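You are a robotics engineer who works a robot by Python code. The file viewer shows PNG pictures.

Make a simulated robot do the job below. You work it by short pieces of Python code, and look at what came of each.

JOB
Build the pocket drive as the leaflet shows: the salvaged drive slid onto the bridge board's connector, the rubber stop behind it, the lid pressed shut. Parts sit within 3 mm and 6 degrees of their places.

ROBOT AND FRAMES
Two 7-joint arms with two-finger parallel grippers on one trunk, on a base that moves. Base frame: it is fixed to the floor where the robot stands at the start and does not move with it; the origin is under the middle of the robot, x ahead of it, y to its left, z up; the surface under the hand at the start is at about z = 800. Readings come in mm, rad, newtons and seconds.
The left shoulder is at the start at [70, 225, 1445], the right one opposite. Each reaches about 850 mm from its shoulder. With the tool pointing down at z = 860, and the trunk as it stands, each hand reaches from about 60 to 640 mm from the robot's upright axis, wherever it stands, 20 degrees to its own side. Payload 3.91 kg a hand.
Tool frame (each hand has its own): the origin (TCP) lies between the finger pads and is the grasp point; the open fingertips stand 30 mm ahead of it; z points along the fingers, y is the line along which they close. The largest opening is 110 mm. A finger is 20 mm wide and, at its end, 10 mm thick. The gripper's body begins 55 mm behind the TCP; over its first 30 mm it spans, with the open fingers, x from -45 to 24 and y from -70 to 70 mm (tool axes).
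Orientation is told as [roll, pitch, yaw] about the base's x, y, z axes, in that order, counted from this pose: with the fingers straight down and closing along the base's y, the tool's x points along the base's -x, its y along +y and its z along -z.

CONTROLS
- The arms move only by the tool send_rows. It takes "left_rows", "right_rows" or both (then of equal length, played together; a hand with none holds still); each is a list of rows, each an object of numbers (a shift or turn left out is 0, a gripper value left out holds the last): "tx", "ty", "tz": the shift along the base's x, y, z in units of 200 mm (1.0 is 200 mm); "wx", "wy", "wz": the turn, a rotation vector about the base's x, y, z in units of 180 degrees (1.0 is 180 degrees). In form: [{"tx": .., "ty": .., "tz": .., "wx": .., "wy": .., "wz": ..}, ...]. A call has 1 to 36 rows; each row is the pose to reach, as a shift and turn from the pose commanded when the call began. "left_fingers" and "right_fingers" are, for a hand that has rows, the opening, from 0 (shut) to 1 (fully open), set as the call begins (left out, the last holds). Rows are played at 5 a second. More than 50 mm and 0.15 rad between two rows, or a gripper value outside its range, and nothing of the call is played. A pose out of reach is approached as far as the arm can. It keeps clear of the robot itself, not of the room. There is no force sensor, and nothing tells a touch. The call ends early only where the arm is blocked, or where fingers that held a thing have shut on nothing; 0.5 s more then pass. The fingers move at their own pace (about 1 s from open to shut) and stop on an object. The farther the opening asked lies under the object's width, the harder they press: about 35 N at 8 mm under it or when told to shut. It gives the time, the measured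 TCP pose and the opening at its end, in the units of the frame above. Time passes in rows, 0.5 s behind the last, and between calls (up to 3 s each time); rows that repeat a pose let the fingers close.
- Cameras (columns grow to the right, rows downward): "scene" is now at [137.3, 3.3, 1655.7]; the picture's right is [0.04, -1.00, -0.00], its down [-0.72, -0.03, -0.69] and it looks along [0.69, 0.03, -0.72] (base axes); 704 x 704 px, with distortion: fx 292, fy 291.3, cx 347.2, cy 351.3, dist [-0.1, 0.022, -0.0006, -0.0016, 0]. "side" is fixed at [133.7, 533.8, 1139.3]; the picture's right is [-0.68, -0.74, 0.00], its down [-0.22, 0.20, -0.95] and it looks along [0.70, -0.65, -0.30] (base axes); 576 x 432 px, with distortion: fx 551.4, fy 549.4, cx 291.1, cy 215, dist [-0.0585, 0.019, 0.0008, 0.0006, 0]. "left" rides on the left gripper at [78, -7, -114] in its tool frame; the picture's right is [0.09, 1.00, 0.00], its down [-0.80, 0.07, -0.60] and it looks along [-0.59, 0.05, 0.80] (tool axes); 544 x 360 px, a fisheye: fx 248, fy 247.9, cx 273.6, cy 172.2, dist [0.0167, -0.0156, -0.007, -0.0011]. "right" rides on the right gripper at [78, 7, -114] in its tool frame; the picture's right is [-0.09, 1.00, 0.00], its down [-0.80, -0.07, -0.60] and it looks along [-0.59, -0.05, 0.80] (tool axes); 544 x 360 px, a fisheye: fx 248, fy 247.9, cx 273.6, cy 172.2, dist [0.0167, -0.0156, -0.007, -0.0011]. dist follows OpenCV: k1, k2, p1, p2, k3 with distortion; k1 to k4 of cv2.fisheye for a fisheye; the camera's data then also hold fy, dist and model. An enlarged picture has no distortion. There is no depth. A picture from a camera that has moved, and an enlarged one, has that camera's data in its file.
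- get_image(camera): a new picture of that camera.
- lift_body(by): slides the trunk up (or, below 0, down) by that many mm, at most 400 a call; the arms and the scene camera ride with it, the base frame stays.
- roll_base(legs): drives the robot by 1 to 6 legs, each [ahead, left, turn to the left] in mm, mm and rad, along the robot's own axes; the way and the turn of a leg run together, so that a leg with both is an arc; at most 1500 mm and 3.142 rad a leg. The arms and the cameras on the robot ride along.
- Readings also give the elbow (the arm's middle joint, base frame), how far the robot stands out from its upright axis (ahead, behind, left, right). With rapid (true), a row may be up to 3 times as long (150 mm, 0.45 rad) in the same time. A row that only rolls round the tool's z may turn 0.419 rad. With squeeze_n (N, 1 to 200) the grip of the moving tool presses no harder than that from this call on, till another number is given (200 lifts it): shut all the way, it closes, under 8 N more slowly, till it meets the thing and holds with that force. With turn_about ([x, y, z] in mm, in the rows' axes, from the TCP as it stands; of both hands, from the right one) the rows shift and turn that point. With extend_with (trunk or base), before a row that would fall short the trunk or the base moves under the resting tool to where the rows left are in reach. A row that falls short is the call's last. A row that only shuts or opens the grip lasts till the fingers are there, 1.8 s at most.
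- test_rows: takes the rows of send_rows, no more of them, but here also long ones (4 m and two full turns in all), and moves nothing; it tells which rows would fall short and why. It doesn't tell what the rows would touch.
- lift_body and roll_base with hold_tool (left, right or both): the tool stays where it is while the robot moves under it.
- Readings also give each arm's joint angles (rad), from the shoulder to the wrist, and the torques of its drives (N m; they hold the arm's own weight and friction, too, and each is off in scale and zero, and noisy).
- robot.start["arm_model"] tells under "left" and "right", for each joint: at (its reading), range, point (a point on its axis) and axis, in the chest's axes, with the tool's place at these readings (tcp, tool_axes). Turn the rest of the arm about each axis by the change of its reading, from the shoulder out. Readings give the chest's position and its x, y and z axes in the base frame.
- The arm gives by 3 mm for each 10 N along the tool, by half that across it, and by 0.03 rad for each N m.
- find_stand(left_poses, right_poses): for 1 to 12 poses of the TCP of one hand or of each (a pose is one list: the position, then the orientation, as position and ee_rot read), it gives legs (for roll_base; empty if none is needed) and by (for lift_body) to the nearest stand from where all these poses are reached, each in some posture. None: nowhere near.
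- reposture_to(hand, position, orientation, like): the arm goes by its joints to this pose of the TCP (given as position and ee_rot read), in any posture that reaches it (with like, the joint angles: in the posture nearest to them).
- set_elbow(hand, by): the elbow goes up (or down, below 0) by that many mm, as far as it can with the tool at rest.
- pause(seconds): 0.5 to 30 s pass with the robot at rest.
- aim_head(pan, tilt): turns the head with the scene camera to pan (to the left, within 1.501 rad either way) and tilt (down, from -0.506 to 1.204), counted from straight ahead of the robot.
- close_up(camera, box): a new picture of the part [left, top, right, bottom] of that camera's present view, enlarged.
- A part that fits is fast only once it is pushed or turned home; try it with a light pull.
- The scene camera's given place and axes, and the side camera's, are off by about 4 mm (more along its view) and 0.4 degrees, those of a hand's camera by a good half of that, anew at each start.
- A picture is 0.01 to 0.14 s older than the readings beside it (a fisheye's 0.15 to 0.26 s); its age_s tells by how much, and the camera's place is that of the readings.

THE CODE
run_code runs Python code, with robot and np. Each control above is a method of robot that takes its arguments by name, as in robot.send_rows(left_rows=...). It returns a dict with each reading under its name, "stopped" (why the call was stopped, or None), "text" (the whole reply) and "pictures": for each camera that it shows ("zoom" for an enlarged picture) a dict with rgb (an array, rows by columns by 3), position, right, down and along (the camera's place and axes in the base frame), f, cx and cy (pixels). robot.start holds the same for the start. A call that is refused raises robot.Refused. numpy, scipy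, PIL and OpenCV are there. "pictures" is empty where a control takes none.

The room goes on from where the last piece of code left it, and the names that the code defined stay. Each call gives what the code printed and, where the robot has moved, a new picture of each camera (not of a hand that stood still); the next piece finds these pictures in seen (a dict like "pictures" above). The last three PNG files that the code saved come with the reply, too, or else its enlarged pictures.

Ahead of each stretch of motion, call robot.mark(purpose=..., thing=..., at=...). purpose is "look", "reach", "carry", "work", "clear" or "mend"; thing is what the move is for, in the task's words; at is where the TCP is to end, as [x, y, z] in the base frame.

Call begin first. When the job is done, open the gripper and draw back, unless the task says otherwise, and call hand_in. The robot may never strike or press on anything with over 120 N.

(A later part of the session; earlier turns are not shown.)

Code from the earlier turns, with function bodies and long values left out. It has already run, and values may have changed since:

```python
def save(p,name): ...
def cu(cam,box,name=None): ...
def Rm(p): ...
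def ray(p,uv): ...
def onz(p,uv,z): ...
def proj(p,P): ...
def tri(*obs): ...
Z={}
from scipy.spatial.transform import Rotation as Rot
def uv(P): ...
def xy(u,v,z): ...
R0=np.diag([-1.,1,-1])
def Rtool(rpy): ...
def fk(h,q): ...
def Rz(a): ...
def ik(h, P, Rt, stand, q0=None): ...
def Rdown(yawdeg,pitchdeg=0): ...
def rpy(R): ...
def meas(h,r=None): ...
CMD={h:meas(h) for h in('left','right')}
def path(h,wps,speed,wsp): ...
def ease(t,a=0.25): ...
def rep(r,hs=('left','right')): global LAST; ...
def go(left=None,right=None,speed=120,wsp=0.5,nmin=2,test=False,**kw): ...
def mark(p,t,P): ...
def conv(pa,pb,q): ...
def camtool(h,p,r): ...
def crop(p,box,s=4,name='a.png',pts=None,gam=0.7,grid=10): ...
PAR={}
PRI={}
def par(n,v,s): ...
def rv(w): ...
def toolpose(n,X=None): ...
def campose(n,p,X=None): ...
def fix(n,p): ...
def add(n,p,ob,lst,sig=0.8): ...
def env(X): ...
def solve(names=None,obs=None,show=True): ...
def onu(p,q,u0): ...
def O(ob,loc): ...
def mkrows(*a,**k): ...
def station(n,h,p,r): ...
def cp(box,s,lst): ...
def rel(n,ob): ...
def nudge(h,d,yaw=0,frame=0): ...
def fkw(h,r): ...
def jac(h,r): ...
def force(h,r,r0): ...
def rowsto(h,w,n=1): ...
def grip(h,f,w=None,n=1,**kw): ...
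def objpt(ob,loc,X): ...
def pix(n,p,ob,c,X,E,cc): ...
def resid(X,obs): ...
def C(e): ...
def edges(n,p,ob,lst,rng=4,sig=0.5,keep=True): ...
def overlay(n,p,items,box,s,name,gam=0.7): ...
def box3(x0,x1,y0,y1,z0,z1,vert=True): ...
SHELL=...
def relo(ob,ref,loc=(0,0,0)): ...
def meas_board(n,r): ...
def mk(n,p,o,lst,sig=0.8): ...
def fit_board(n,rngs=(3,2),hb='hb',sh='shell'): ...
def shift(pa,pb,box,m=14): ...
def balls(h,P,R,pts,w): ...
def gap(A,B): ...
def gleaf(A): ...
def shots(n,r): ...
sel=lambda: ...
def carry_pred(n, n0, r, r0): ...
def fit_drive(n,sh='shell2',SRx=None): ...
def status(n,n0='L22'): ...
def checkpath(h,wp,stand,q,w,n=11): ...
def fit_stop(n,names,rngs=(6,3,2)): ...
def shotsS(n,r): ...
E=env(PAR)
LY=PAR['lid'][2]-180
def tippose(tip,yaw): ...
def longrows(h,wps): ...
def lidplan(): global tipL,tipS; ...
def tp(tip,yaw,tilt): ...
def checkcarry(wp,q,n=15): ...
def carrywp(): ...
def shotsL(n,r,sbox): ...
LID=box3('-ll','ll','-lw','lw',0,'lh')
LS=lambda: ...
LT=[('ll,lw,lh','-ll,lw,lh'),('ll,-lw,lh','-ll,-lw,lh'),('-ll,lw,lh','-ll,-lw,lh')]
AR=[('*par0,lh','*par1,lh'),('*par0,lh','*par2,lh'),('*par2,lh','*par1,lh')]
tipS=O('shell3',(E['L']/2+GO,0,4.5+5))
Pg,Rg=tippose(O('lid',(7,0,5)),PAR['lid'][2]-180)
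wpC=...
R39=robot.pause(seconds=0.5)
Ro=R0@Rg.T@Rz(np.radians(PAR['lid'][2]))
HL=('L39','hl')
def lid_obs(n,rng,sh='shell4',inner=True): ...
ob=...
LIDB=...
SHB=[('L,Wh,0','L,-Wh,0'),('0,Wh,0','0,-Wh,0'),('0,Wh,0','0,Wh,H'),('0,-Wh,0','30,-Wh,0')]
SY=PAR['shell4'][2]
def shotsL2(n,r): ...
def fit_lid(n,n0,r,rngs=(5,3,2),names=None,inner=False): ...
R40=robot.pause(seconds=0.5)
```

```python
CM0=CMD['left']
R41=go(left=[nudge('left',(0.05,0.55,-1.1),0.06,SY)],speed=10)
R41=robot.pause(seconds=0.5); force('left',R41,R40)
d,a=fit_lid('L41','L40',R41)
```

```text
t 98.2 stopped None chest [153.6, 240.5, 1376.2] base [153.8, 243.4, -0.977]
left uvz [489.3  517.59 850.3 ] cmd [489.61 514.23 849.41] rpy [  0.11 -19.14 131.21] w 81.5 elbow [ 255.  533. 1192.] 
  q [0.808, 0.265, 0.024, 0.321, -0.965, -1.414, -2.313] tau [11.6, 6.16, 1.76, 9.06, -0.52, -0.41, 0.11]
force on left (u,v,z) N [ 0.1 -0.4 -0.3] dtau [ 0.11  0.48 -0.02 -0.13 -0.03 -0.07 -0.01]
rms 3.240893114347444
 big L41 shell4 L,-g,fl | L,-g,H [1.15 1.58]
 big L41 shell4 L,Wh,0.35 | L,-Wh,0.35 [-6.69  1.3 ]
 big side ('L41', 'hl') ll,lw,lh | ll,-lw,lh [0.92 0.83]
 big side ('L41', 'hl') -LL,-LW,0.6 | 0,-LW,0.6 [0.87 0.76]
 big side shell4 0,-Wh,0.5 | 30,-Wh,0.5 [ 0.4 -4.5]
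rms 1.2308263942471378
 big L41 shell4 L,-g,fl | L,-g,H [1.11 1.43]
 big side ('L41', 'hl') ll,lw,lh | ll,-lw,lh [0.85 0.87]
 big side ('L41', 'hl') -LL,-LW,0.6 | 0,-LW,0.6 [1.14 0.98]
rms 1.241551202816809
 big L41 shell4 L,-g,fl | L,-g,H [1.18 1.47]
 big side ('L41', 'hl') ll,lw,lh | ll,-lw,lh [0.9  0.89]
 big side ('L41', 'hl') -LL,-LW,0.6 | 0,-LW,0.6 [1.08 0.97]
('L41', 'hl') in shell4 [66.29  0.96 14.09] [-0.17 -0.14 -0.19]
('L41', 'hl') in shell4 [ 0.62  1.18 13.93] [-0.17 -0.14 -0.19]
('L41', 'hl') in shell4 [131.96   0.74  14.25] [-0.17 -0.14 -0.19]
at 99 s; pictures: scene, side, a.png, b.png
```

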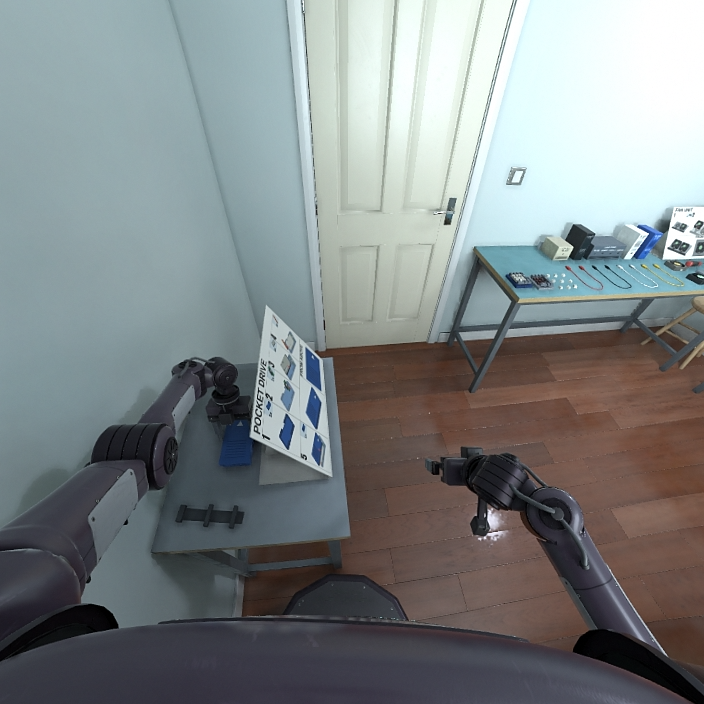

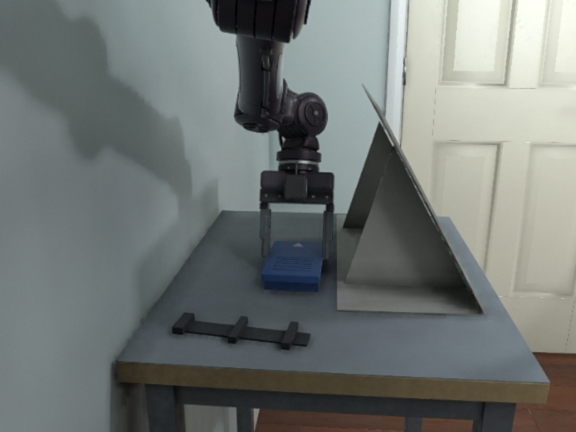

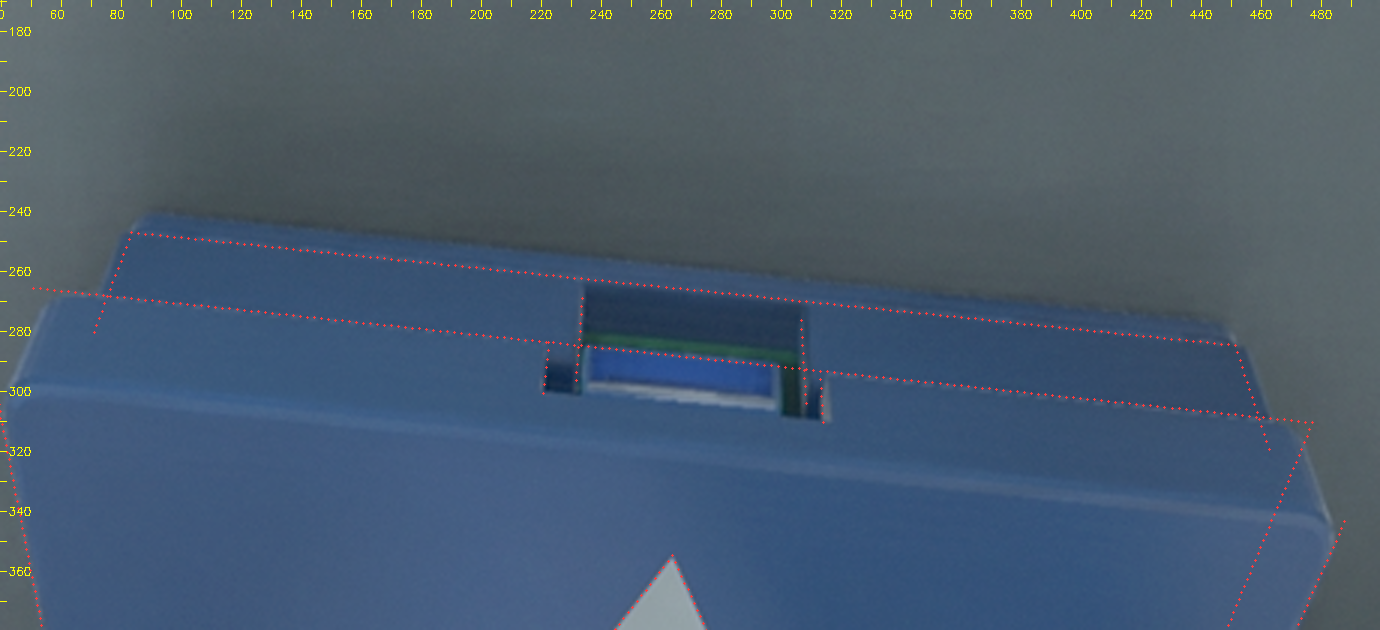

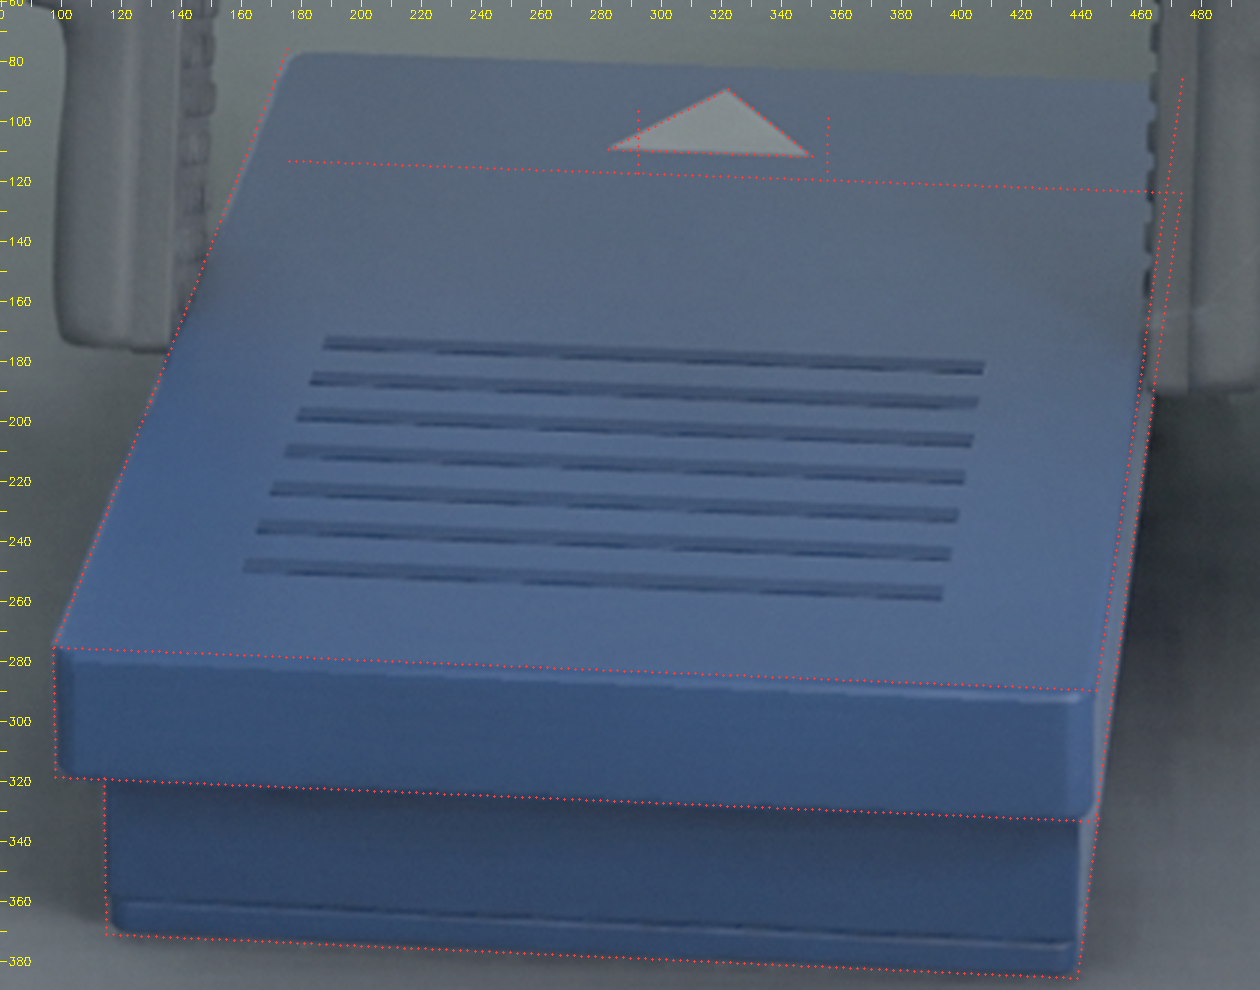

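```python
def refit(n,d0=(0,0,0),rngs=(2,2)):
    PAR['st_'+n]=PAR['st_'+n]+np.r_[Rz(np.radians(SY))@np.array(d0,float),0,0,0]
    for rng in rngs: solve(['st_'+n],lid_obs(n,rng,inner=False),show=False)
    relo((n,'hl'),'shell4',(-65.67,0,0)); relo((n,'hl'),'shell4',(65.67,0,0)); return relo((n,'hl'),'shell4')
refit('L41',(-1.0,0,0.4))
overlay('L41',Z['L41f'],[('shell4',SHB[:1]+[('L,g,fl','L,g,H'),('L,-g,fl','L,-g,H'),('L,g,H','L,12,H'),('L,-g,H','L,-12,H')]),(('L41','hl'),LIDB)],[190,240,350,325],8,'a.png',gam=.55)
Z['L41h']=cu('scene',[180,385,297,502]); crop(Z['L41h'],[230,400,470,500],5,'b.png',gam=.55)
```

```text
rms 1.3602107275001123
 big L41 shell4 L,-g,fl | L,-g,H [1.68 1.88]
 big L41 shell4 L,g,fl | L,g,H [-1.01 -1.11]
 big side ('L41', 'hl') ll,lw,lh | ll,-lw,lh [0.87 0.92]
rms 1.3224539917460607
 big L41 shell4 L,-g,fl | L,-g,H [1.51 1.91]
 big L41 shell4 L,g,fl | L,g,H [-1.   -1.11]
 big side ('L41', 'hl') ll,lw,lh | ll,-lw,lh [0.78 0.87]
('L41', 'hl') in shell4 [-0.7   0.99 14.53] [-0.17 -0.09 -0.15]
('L41', 'hl') in shell4 [130.64   0.66  14.73] [-0.17 -0.09 -0.15]
('L41', 'hl') in shell4 [64.97  0.83 14.63] [-0.17 -0.09 -0.15]
at 99 s; pictures: a.png, b.png
```

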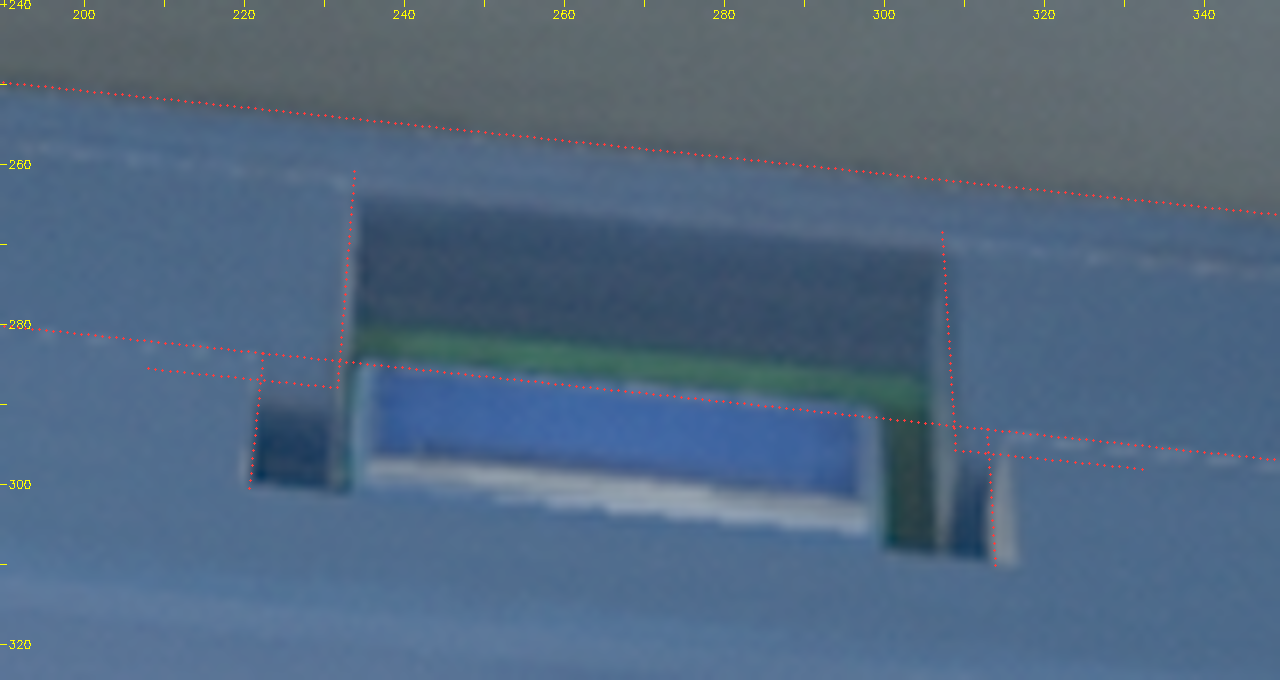

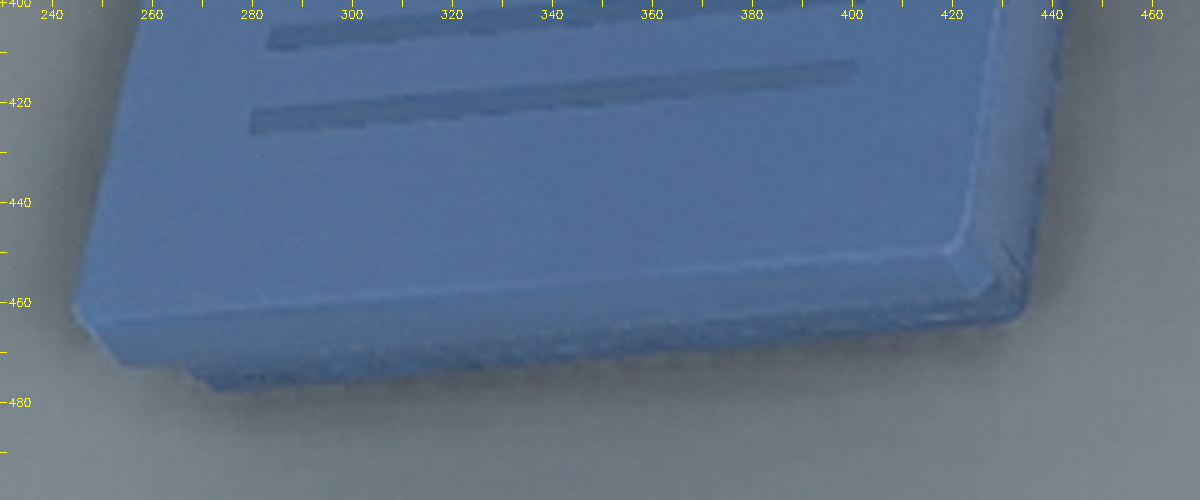

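```python
CM0=CMD['left']
R42=go(left=[nudge('left',(0.4,-0.5,-0.8),0.1,SY),nudge('left',(0.4,-0.5,-3.2),0.1,SY)],speed=5)
R42=robot.pause(seconds=0.5); force('left',R42,R41)
d,a=fit_lid('L42','L41',R42,rngs=(4,2))
```

```text
t 99.6 stopped None chest [153.5, 240.4, 1376.2] base [153.8, 243.4, -0.977]
left uvz [488.76 516.99 845.4 ] cmd [490.   513.72 846.21] rpy [  0.   -19.25 131.78] w 81.5 elbow [ 256.  532. 1194.] 
  q [0.815, 0.262, 0.019, 0.3, -0.927, -1.401, -2.339] tau [12.27, 5.43, 1.57, 9.37, -0.35, -0.14, 0.08]
force on left (u,v,z) N [ 0.3 -0.1  0.2] dtau [-0.24  0.21 -0.16 -0.23 -0.07 -0.02  0.02]
rms 2.1120306553749377
 big L42 ('L42', 'hl') LL,-gn,0 | LL,-gn,gh [-2.6  0.4]
 big L42 shell4 L,-g,fl | L,-g,H [1.19 1.89]
 big L42 shell4 L,g,fl | L,g,H [-1.15 -1.24]
 big side ('L42', 'hl') ll,lw,lh | ll,-lw,lh [0.92 0.89]
 big side shell4 0,-Wh,0.5 | 30,-Wh,0.5 [ 0.5 -3.8]
rms 1.4928338465611393
 big L42 ('L42', 'hl') LL,-gn,0 | LL,-gn,gh [-2.   0.4]
 big L42 shell4 L,-g,fl | L,-g,H [1.4 1.9]
 big L42 shell4 L,g,fl | L,g,H [-1.2 -1.3]
 big side ('L42', 'hl') ll,lw,lh | ll,-lw,lh [0.88 0.87]
('L42', 'hl') in shell4 [65.94 -0.01 11.63] [-0.16 -0.03  0.33]
('L42', 'hl') in shell4 [ 0.27 -0.39 11.6 ] [-0.16 -0.03  0.33]
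('L42', 'hl') in shell4 [131.61   0.37  11.67] [-0.16 -0.03  0.33]
at 100 s; pictures: scene, left, side, a.png, b.png
```

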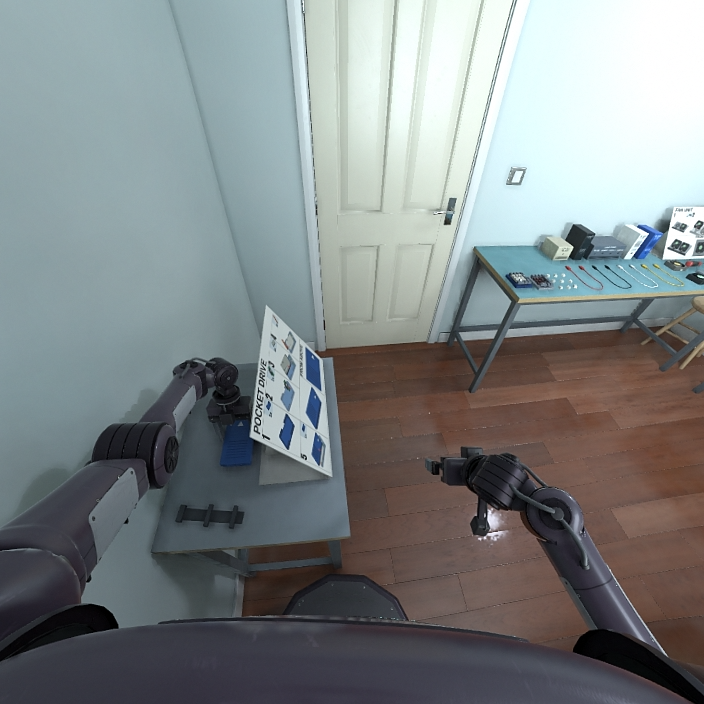

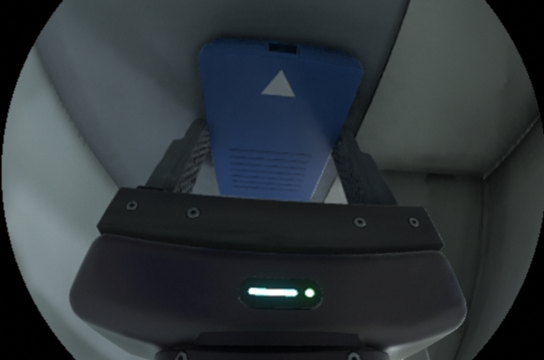

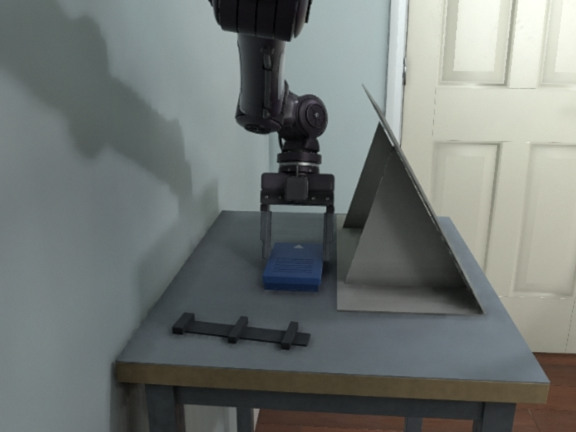

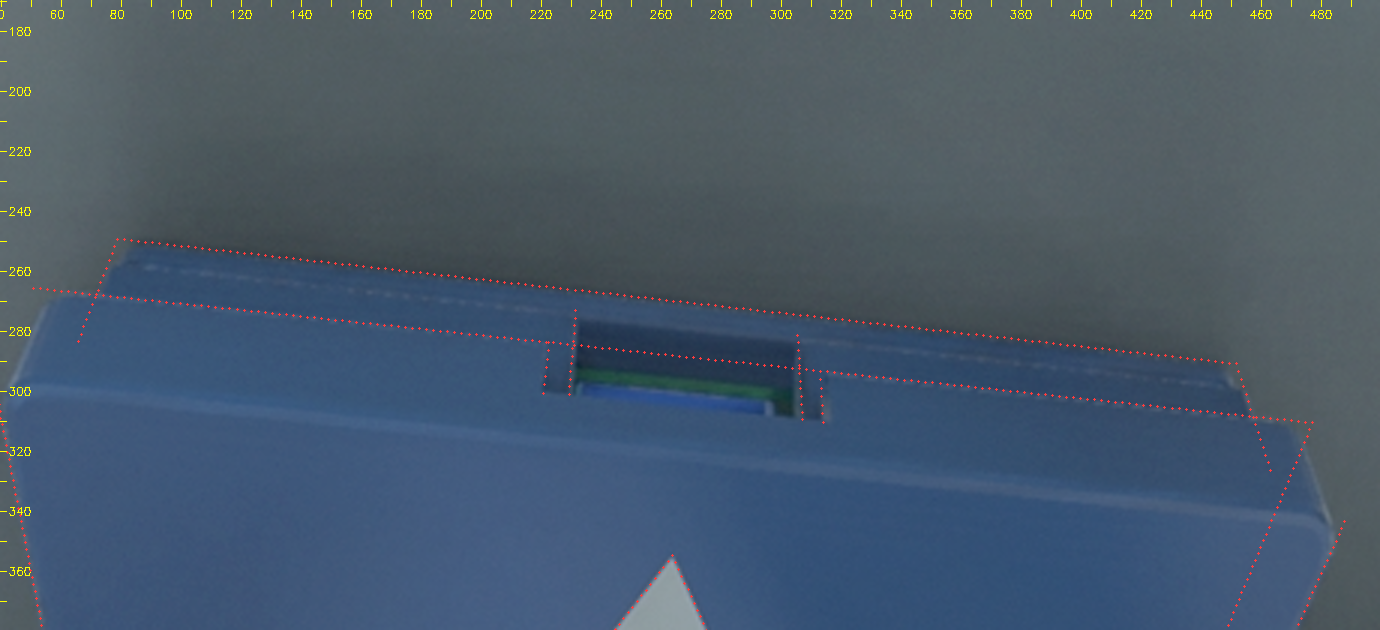

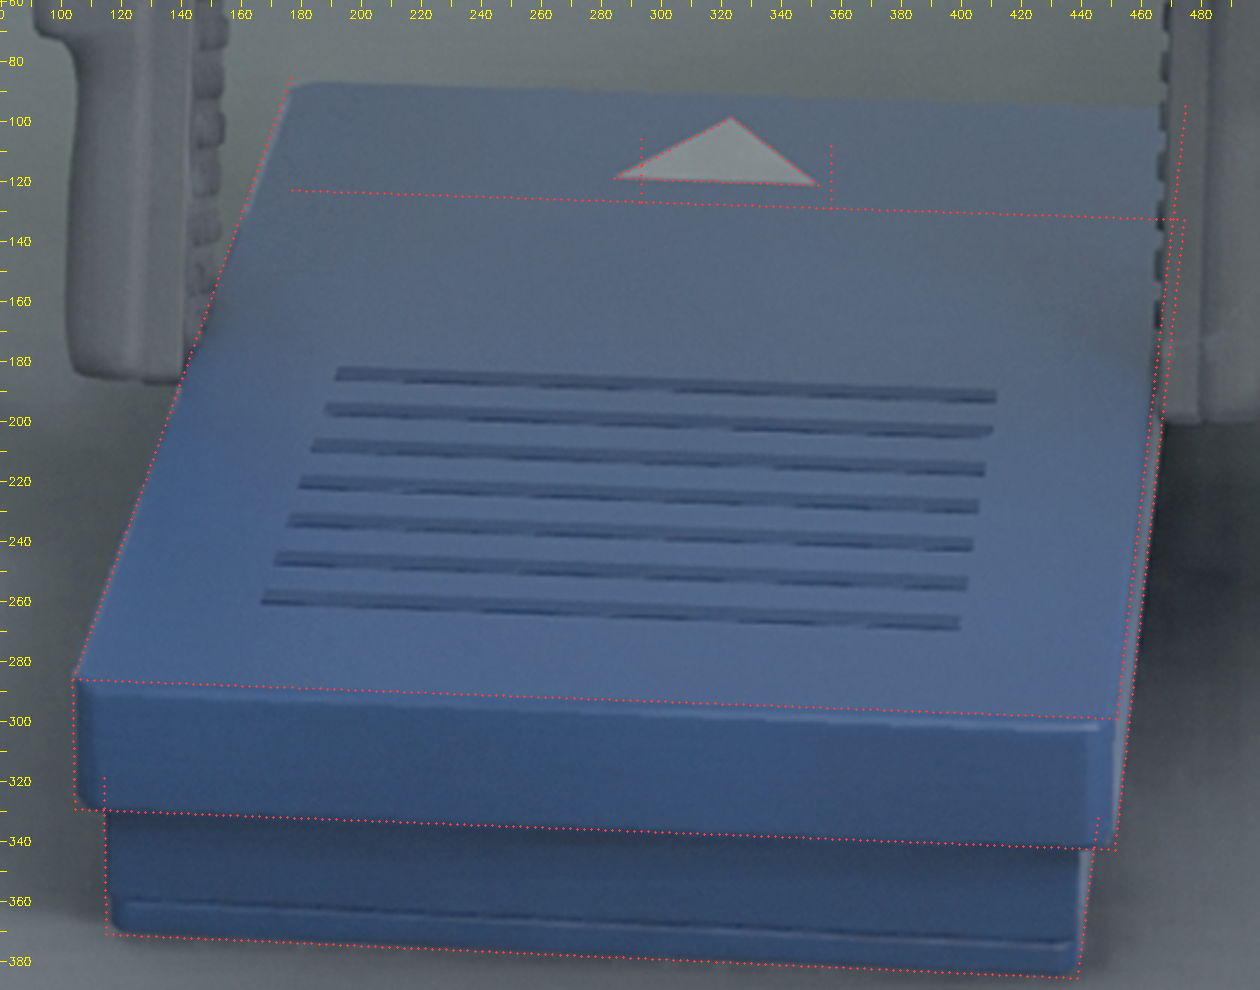

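```python
go(left=[nudge('left',(0,0,-22),-0.15,SY)],test=True)
CM0=CMD['left']; w=nudge('left',(-0.2,0,-10),-0.15,SY); mark('work','lid',w[0])
R43=go(left=[w],speed=8)
R43=robot.pause(seconds=0.5); force('left',R43,R42)
shotsL2('L43',R43)
def lidshift(n,n0='L42'):
    a=shift(Z[n0+'s'],Z[n+'s'],[275,92,365,128],34); b=shift(Z[n0+'s'],Z[n+'s'],[150,175,230,275],34); c=shift(Z[n0+'s'],Z[n+'s'],[100,362,140,385],10)
    print('arrow',a,'vents',b,'shell corner',c,'| lid bottom front %.1f rear %.1f'%(11.63-a[0][1]/3.42,11.63-b[0][1]/3.78))
lidshift('L43')
crop(Z['L43f'],[40,170,500,380],3,'a.png'); crop(Z['L43s'],[80,60,500,400],3,'b.png')
```

```text
every row is in reach
t 101.8 stopped None chest [151.4, 241.3, 1376.4] base [153.8, 243.4, -0.977]
left uvz [490.36 517.57 840.8 ] cmd [489.8  513.73 836.21] rpy [  0.   -19.31 131.78] w 81.5 elbow [ 260.  530. 1198.] 
  q [0.834, 0.255, 0.0, 0.253, -0.833, -1.381, -2.426] tau [9.95, 4.26, 0.88, 7.32, 0.16, 1.09, 0.08]
force on left (u,v,z) N [-4.1  0.6 11.4] dtau [-2.06 -1.6  -0.53 -2.01  0.73  1.3  -0.06]
arrow (array([ 0.2, 19.2]), 1.0) vents (array([-0.4, 19.6]), 0.93) shell corner (array([0., 0.]), 0.98) | lid bottom front 6.0 rear 6.4
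at 102 s; pictures: scene, left, side, a.png, b.png
```

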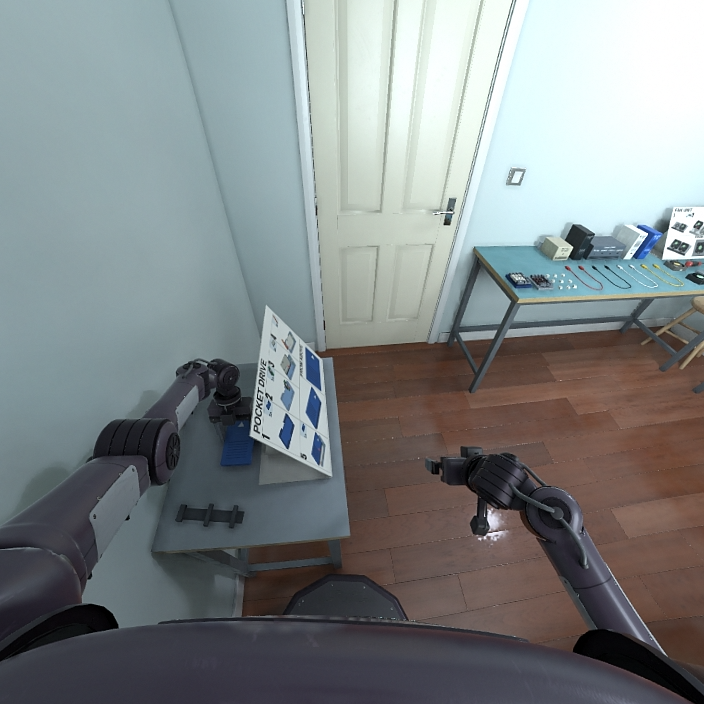

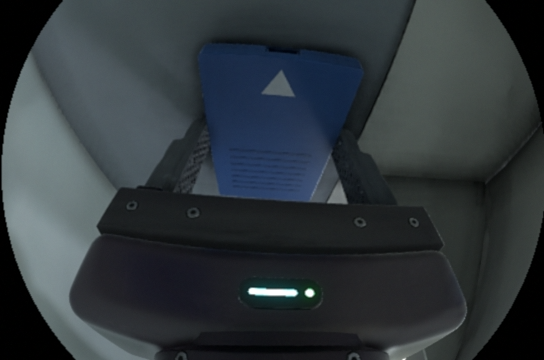

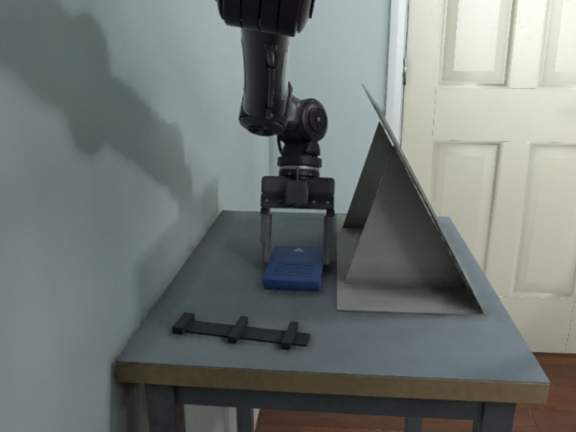

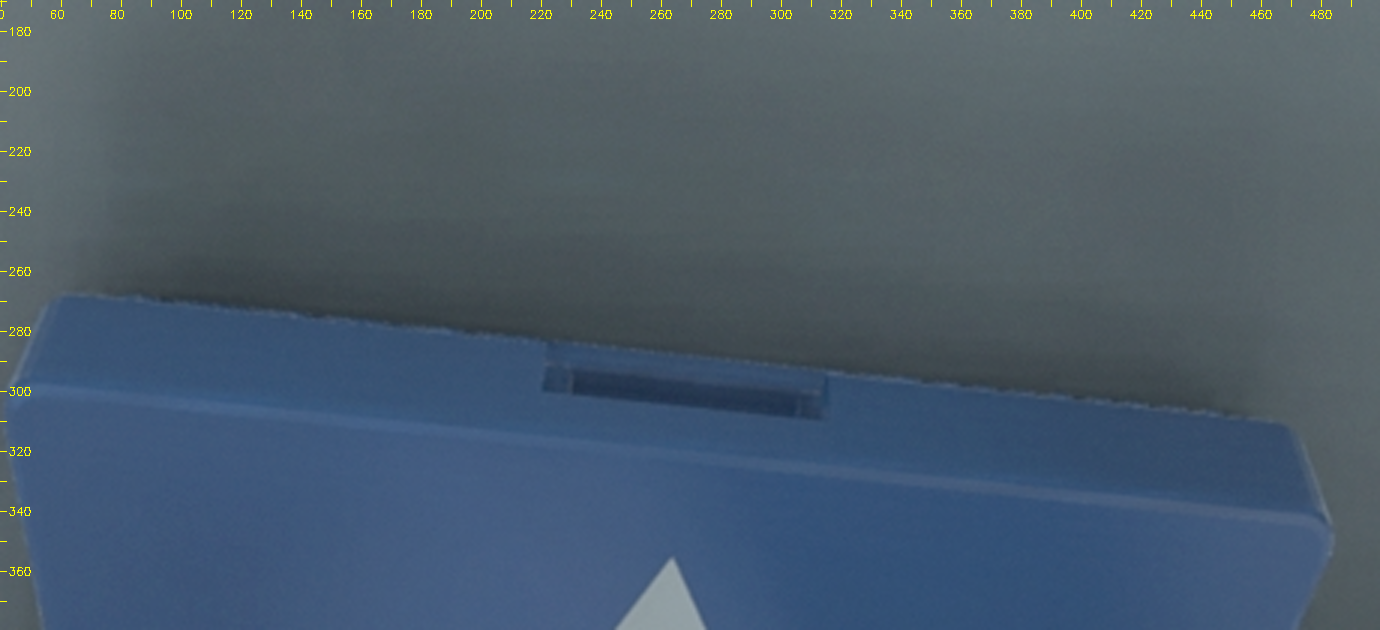

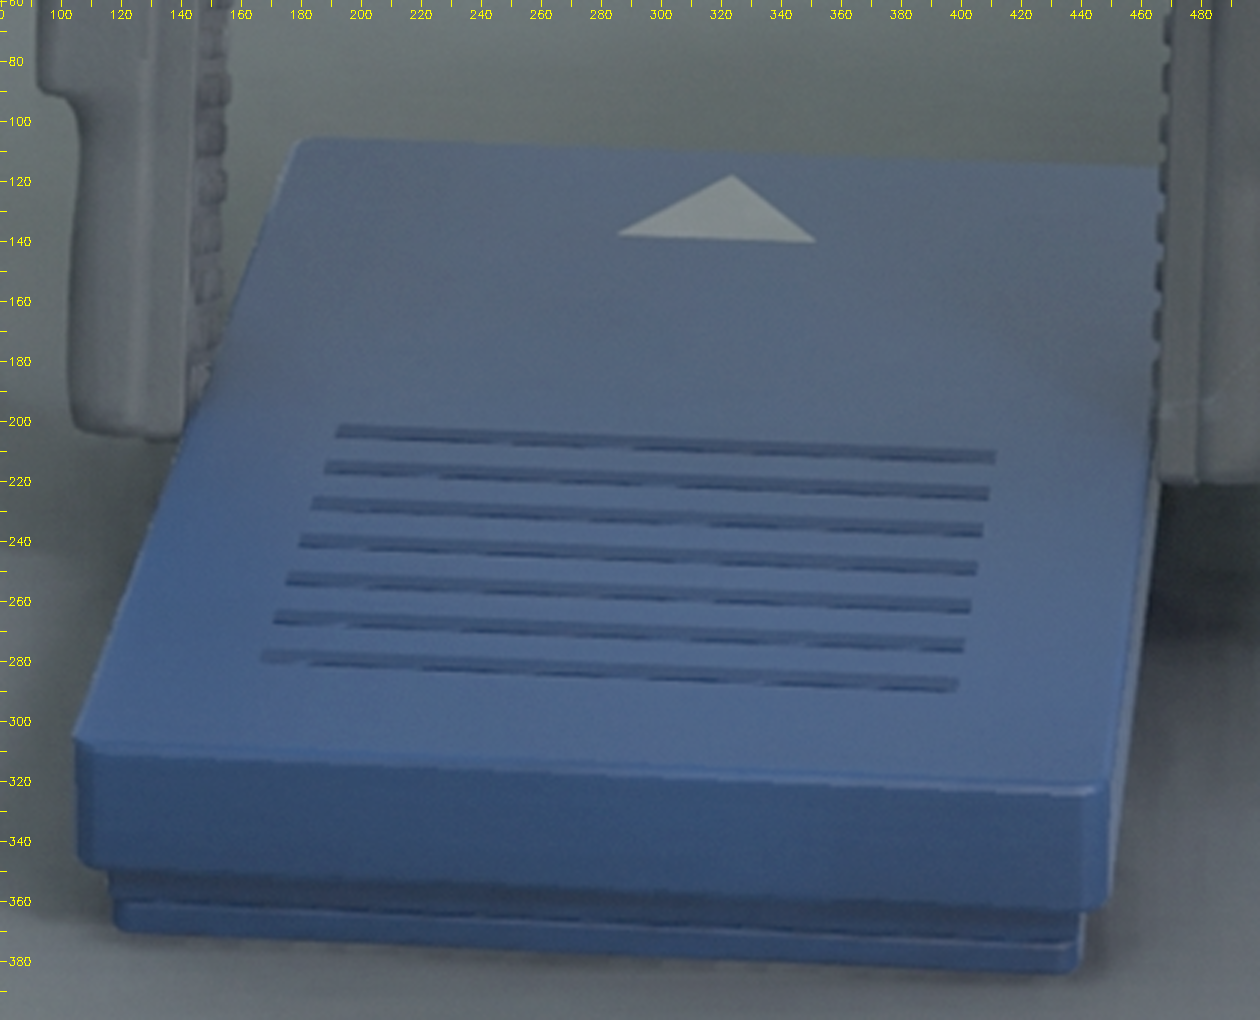

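```python
R44=go(left=[nudge('left',(-1.2,0,-7.5),0,SY)],speed=8)
R44=robot.pause(seconds=0.5); force('left',R44,R42)
shotsL2('L44',R44); lidshift('L44'); print('slip in hand',shift(Z['L42f'],Z['L44f'],[220,345,310,425]))
crop(Z['L44f'],[40,170,500,380],3,'a.png'); crop(Z['L44s'],[80,60,500,400],3,'b.png')
```

```text
t 103.4 stopped None chest [148.8, 241.7, 1377.1] base [153.8, 243.4, -0.977]
left uvz [489.82 515.49 839.3 ] cmd [488.6  513.75 828.71] rpy [ -0.06 -19.31 131.72] w 81.5 elbow [ 255.  530. 1191.] 
  q [0.803, 0.239, 0.04, 0.298, -0.744, -1.417, -2.513] tau [5.65, 3.59, 0.44, 3.05, 0.43, 2.68, 0.11]
force on left (u,v,z) N [-6.3  3.  24.6] dtau [-5.87 -4.07 -0.85 -5.56  0.88  2.85 -0.01]
arrow (array([ 1.6, 23. ]), 0.99) vents (array([ 1.2, 23.8]), 0.93) shell corner (array([ 0.8, -0.2]), 0.96) | lid bottom front 4.9 rear 5.3
slip in hand (array([0., 0.]), 1.0)
at 104 s; pictures: scene, side, a.png, b.png
```

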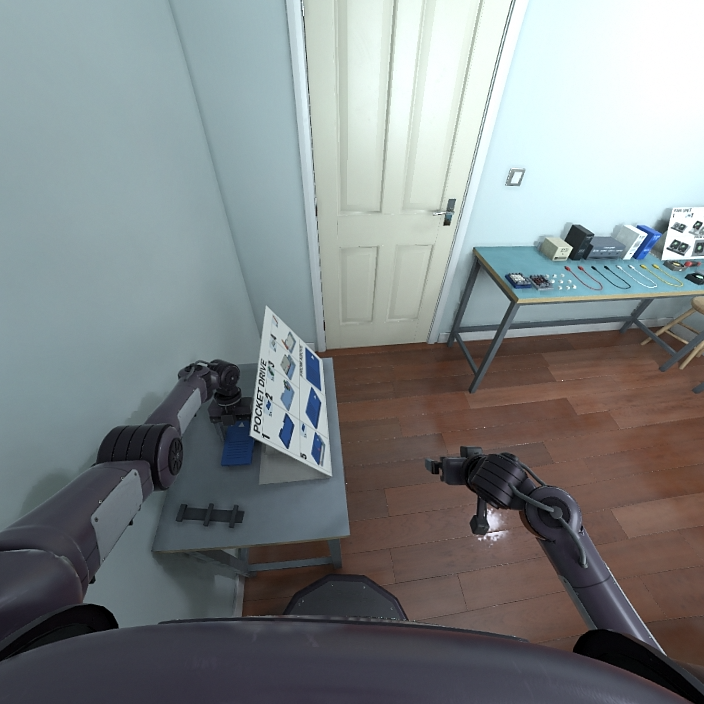

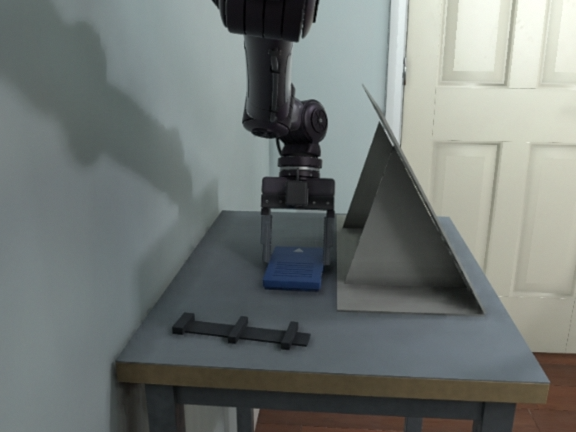

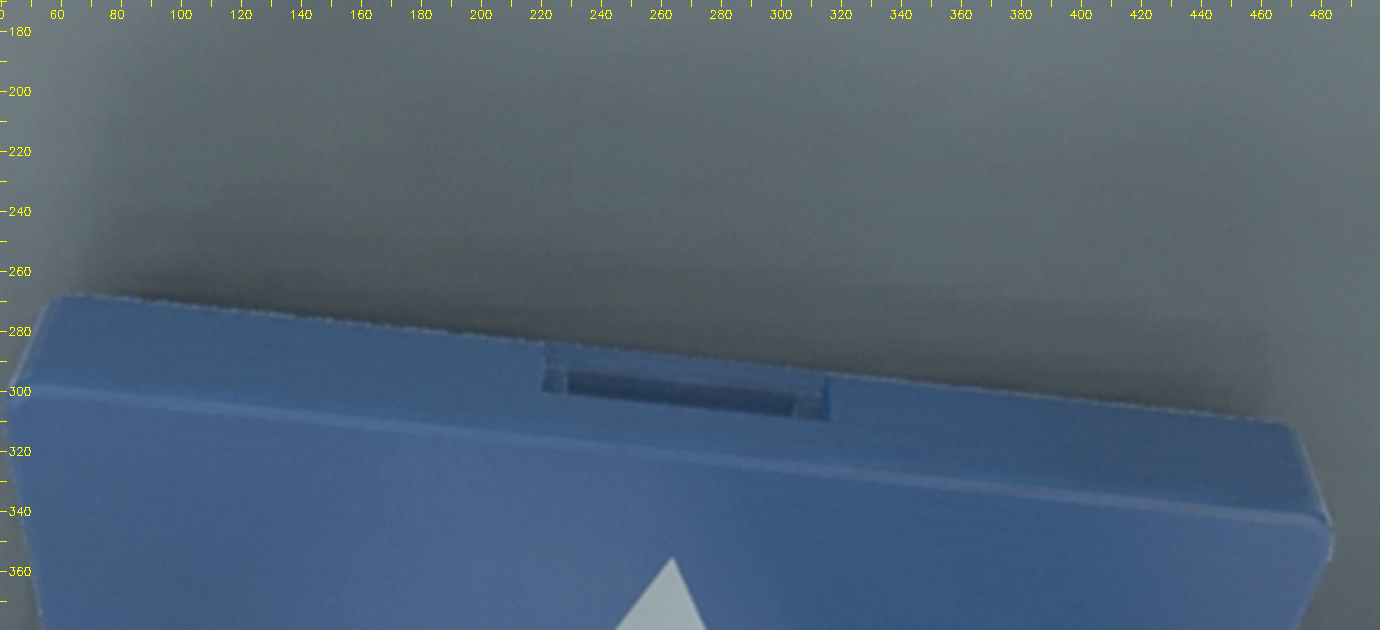

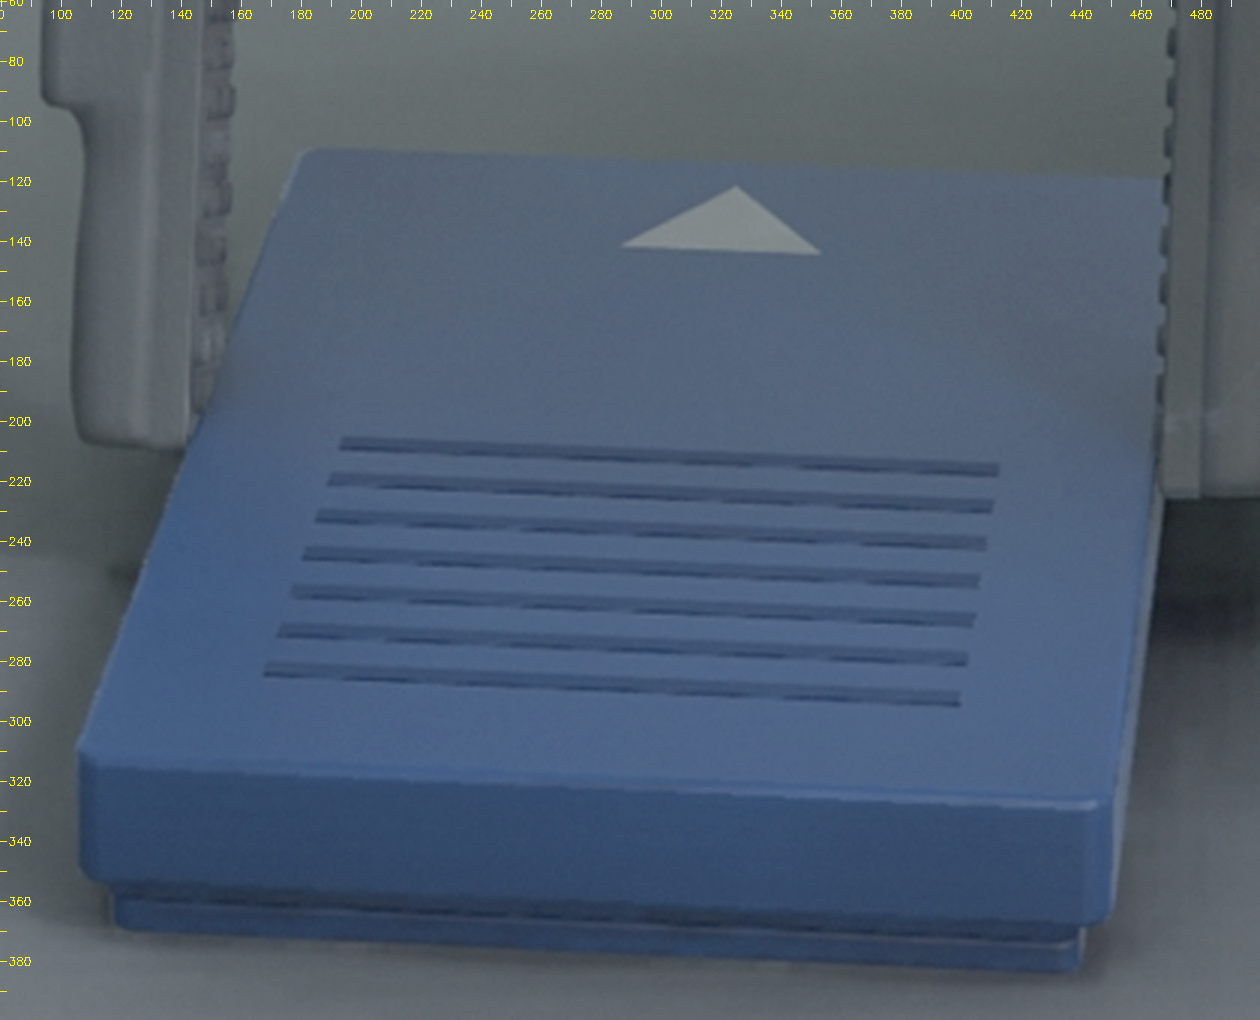

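```python
R45=go(left=[nudge('left',(1.2,0,10.8),0,SY),nudge('left',(1.2,0,13.6),0,SY)],speed=11)
R45=robot.pause(seconds=0.5); force('left',R45,R42)
shotsL2('L45',R45); lidshift('L45')
print('lid',shift(Z['L44s'],Z['L45s'],[150,200,230,300]),'shell bottom',shift(Z['L44s'],Z['L45s'],[410,370,450,392]))
crop(Z['L45f'],[40,170,500,380],3,'a.png'); crop(Z['L45s'],[80,60,500,400],3,'b.png')
```

```text
t 105.8 stopped None chest [153.9, 240.0, 1375.9] base [153.8, 243.4, -0.977]
left uvz [490.61 516.8  842.1 ] cmd [489.8  513.73 842.31] rpy [ -0.06 -19.14 131.49] w 81.5 elbow [ 249.  529. 1182.] 
  q [0.773, 0.244, 0.065, 0.36, -0.84, -1.445, -2.426] tau [11.96, 6.32, 1.77, 10.0, -0.56, -0.61, 0.16]
force on left (u,v,z) N [-0.3 -0.5 -0.7] dtau [ 0.17  0.03  0.01  0.78  0.15 -0.13 -0.06]
arrow (array([ 3. , 14.6]), 0.99) vents (array([ 2.8, 15.6]), 0.93) shell corner (array([ 4.2, -1.8]), 0.91) | lid bottom front 7.4 rear 7.5
lid (array([ 2. , -8.2]), 0.95) shell bottom (array([0.8, 2.8]), 0.69)
at 106 s; pictures: scene, side, a.png, b.png
```

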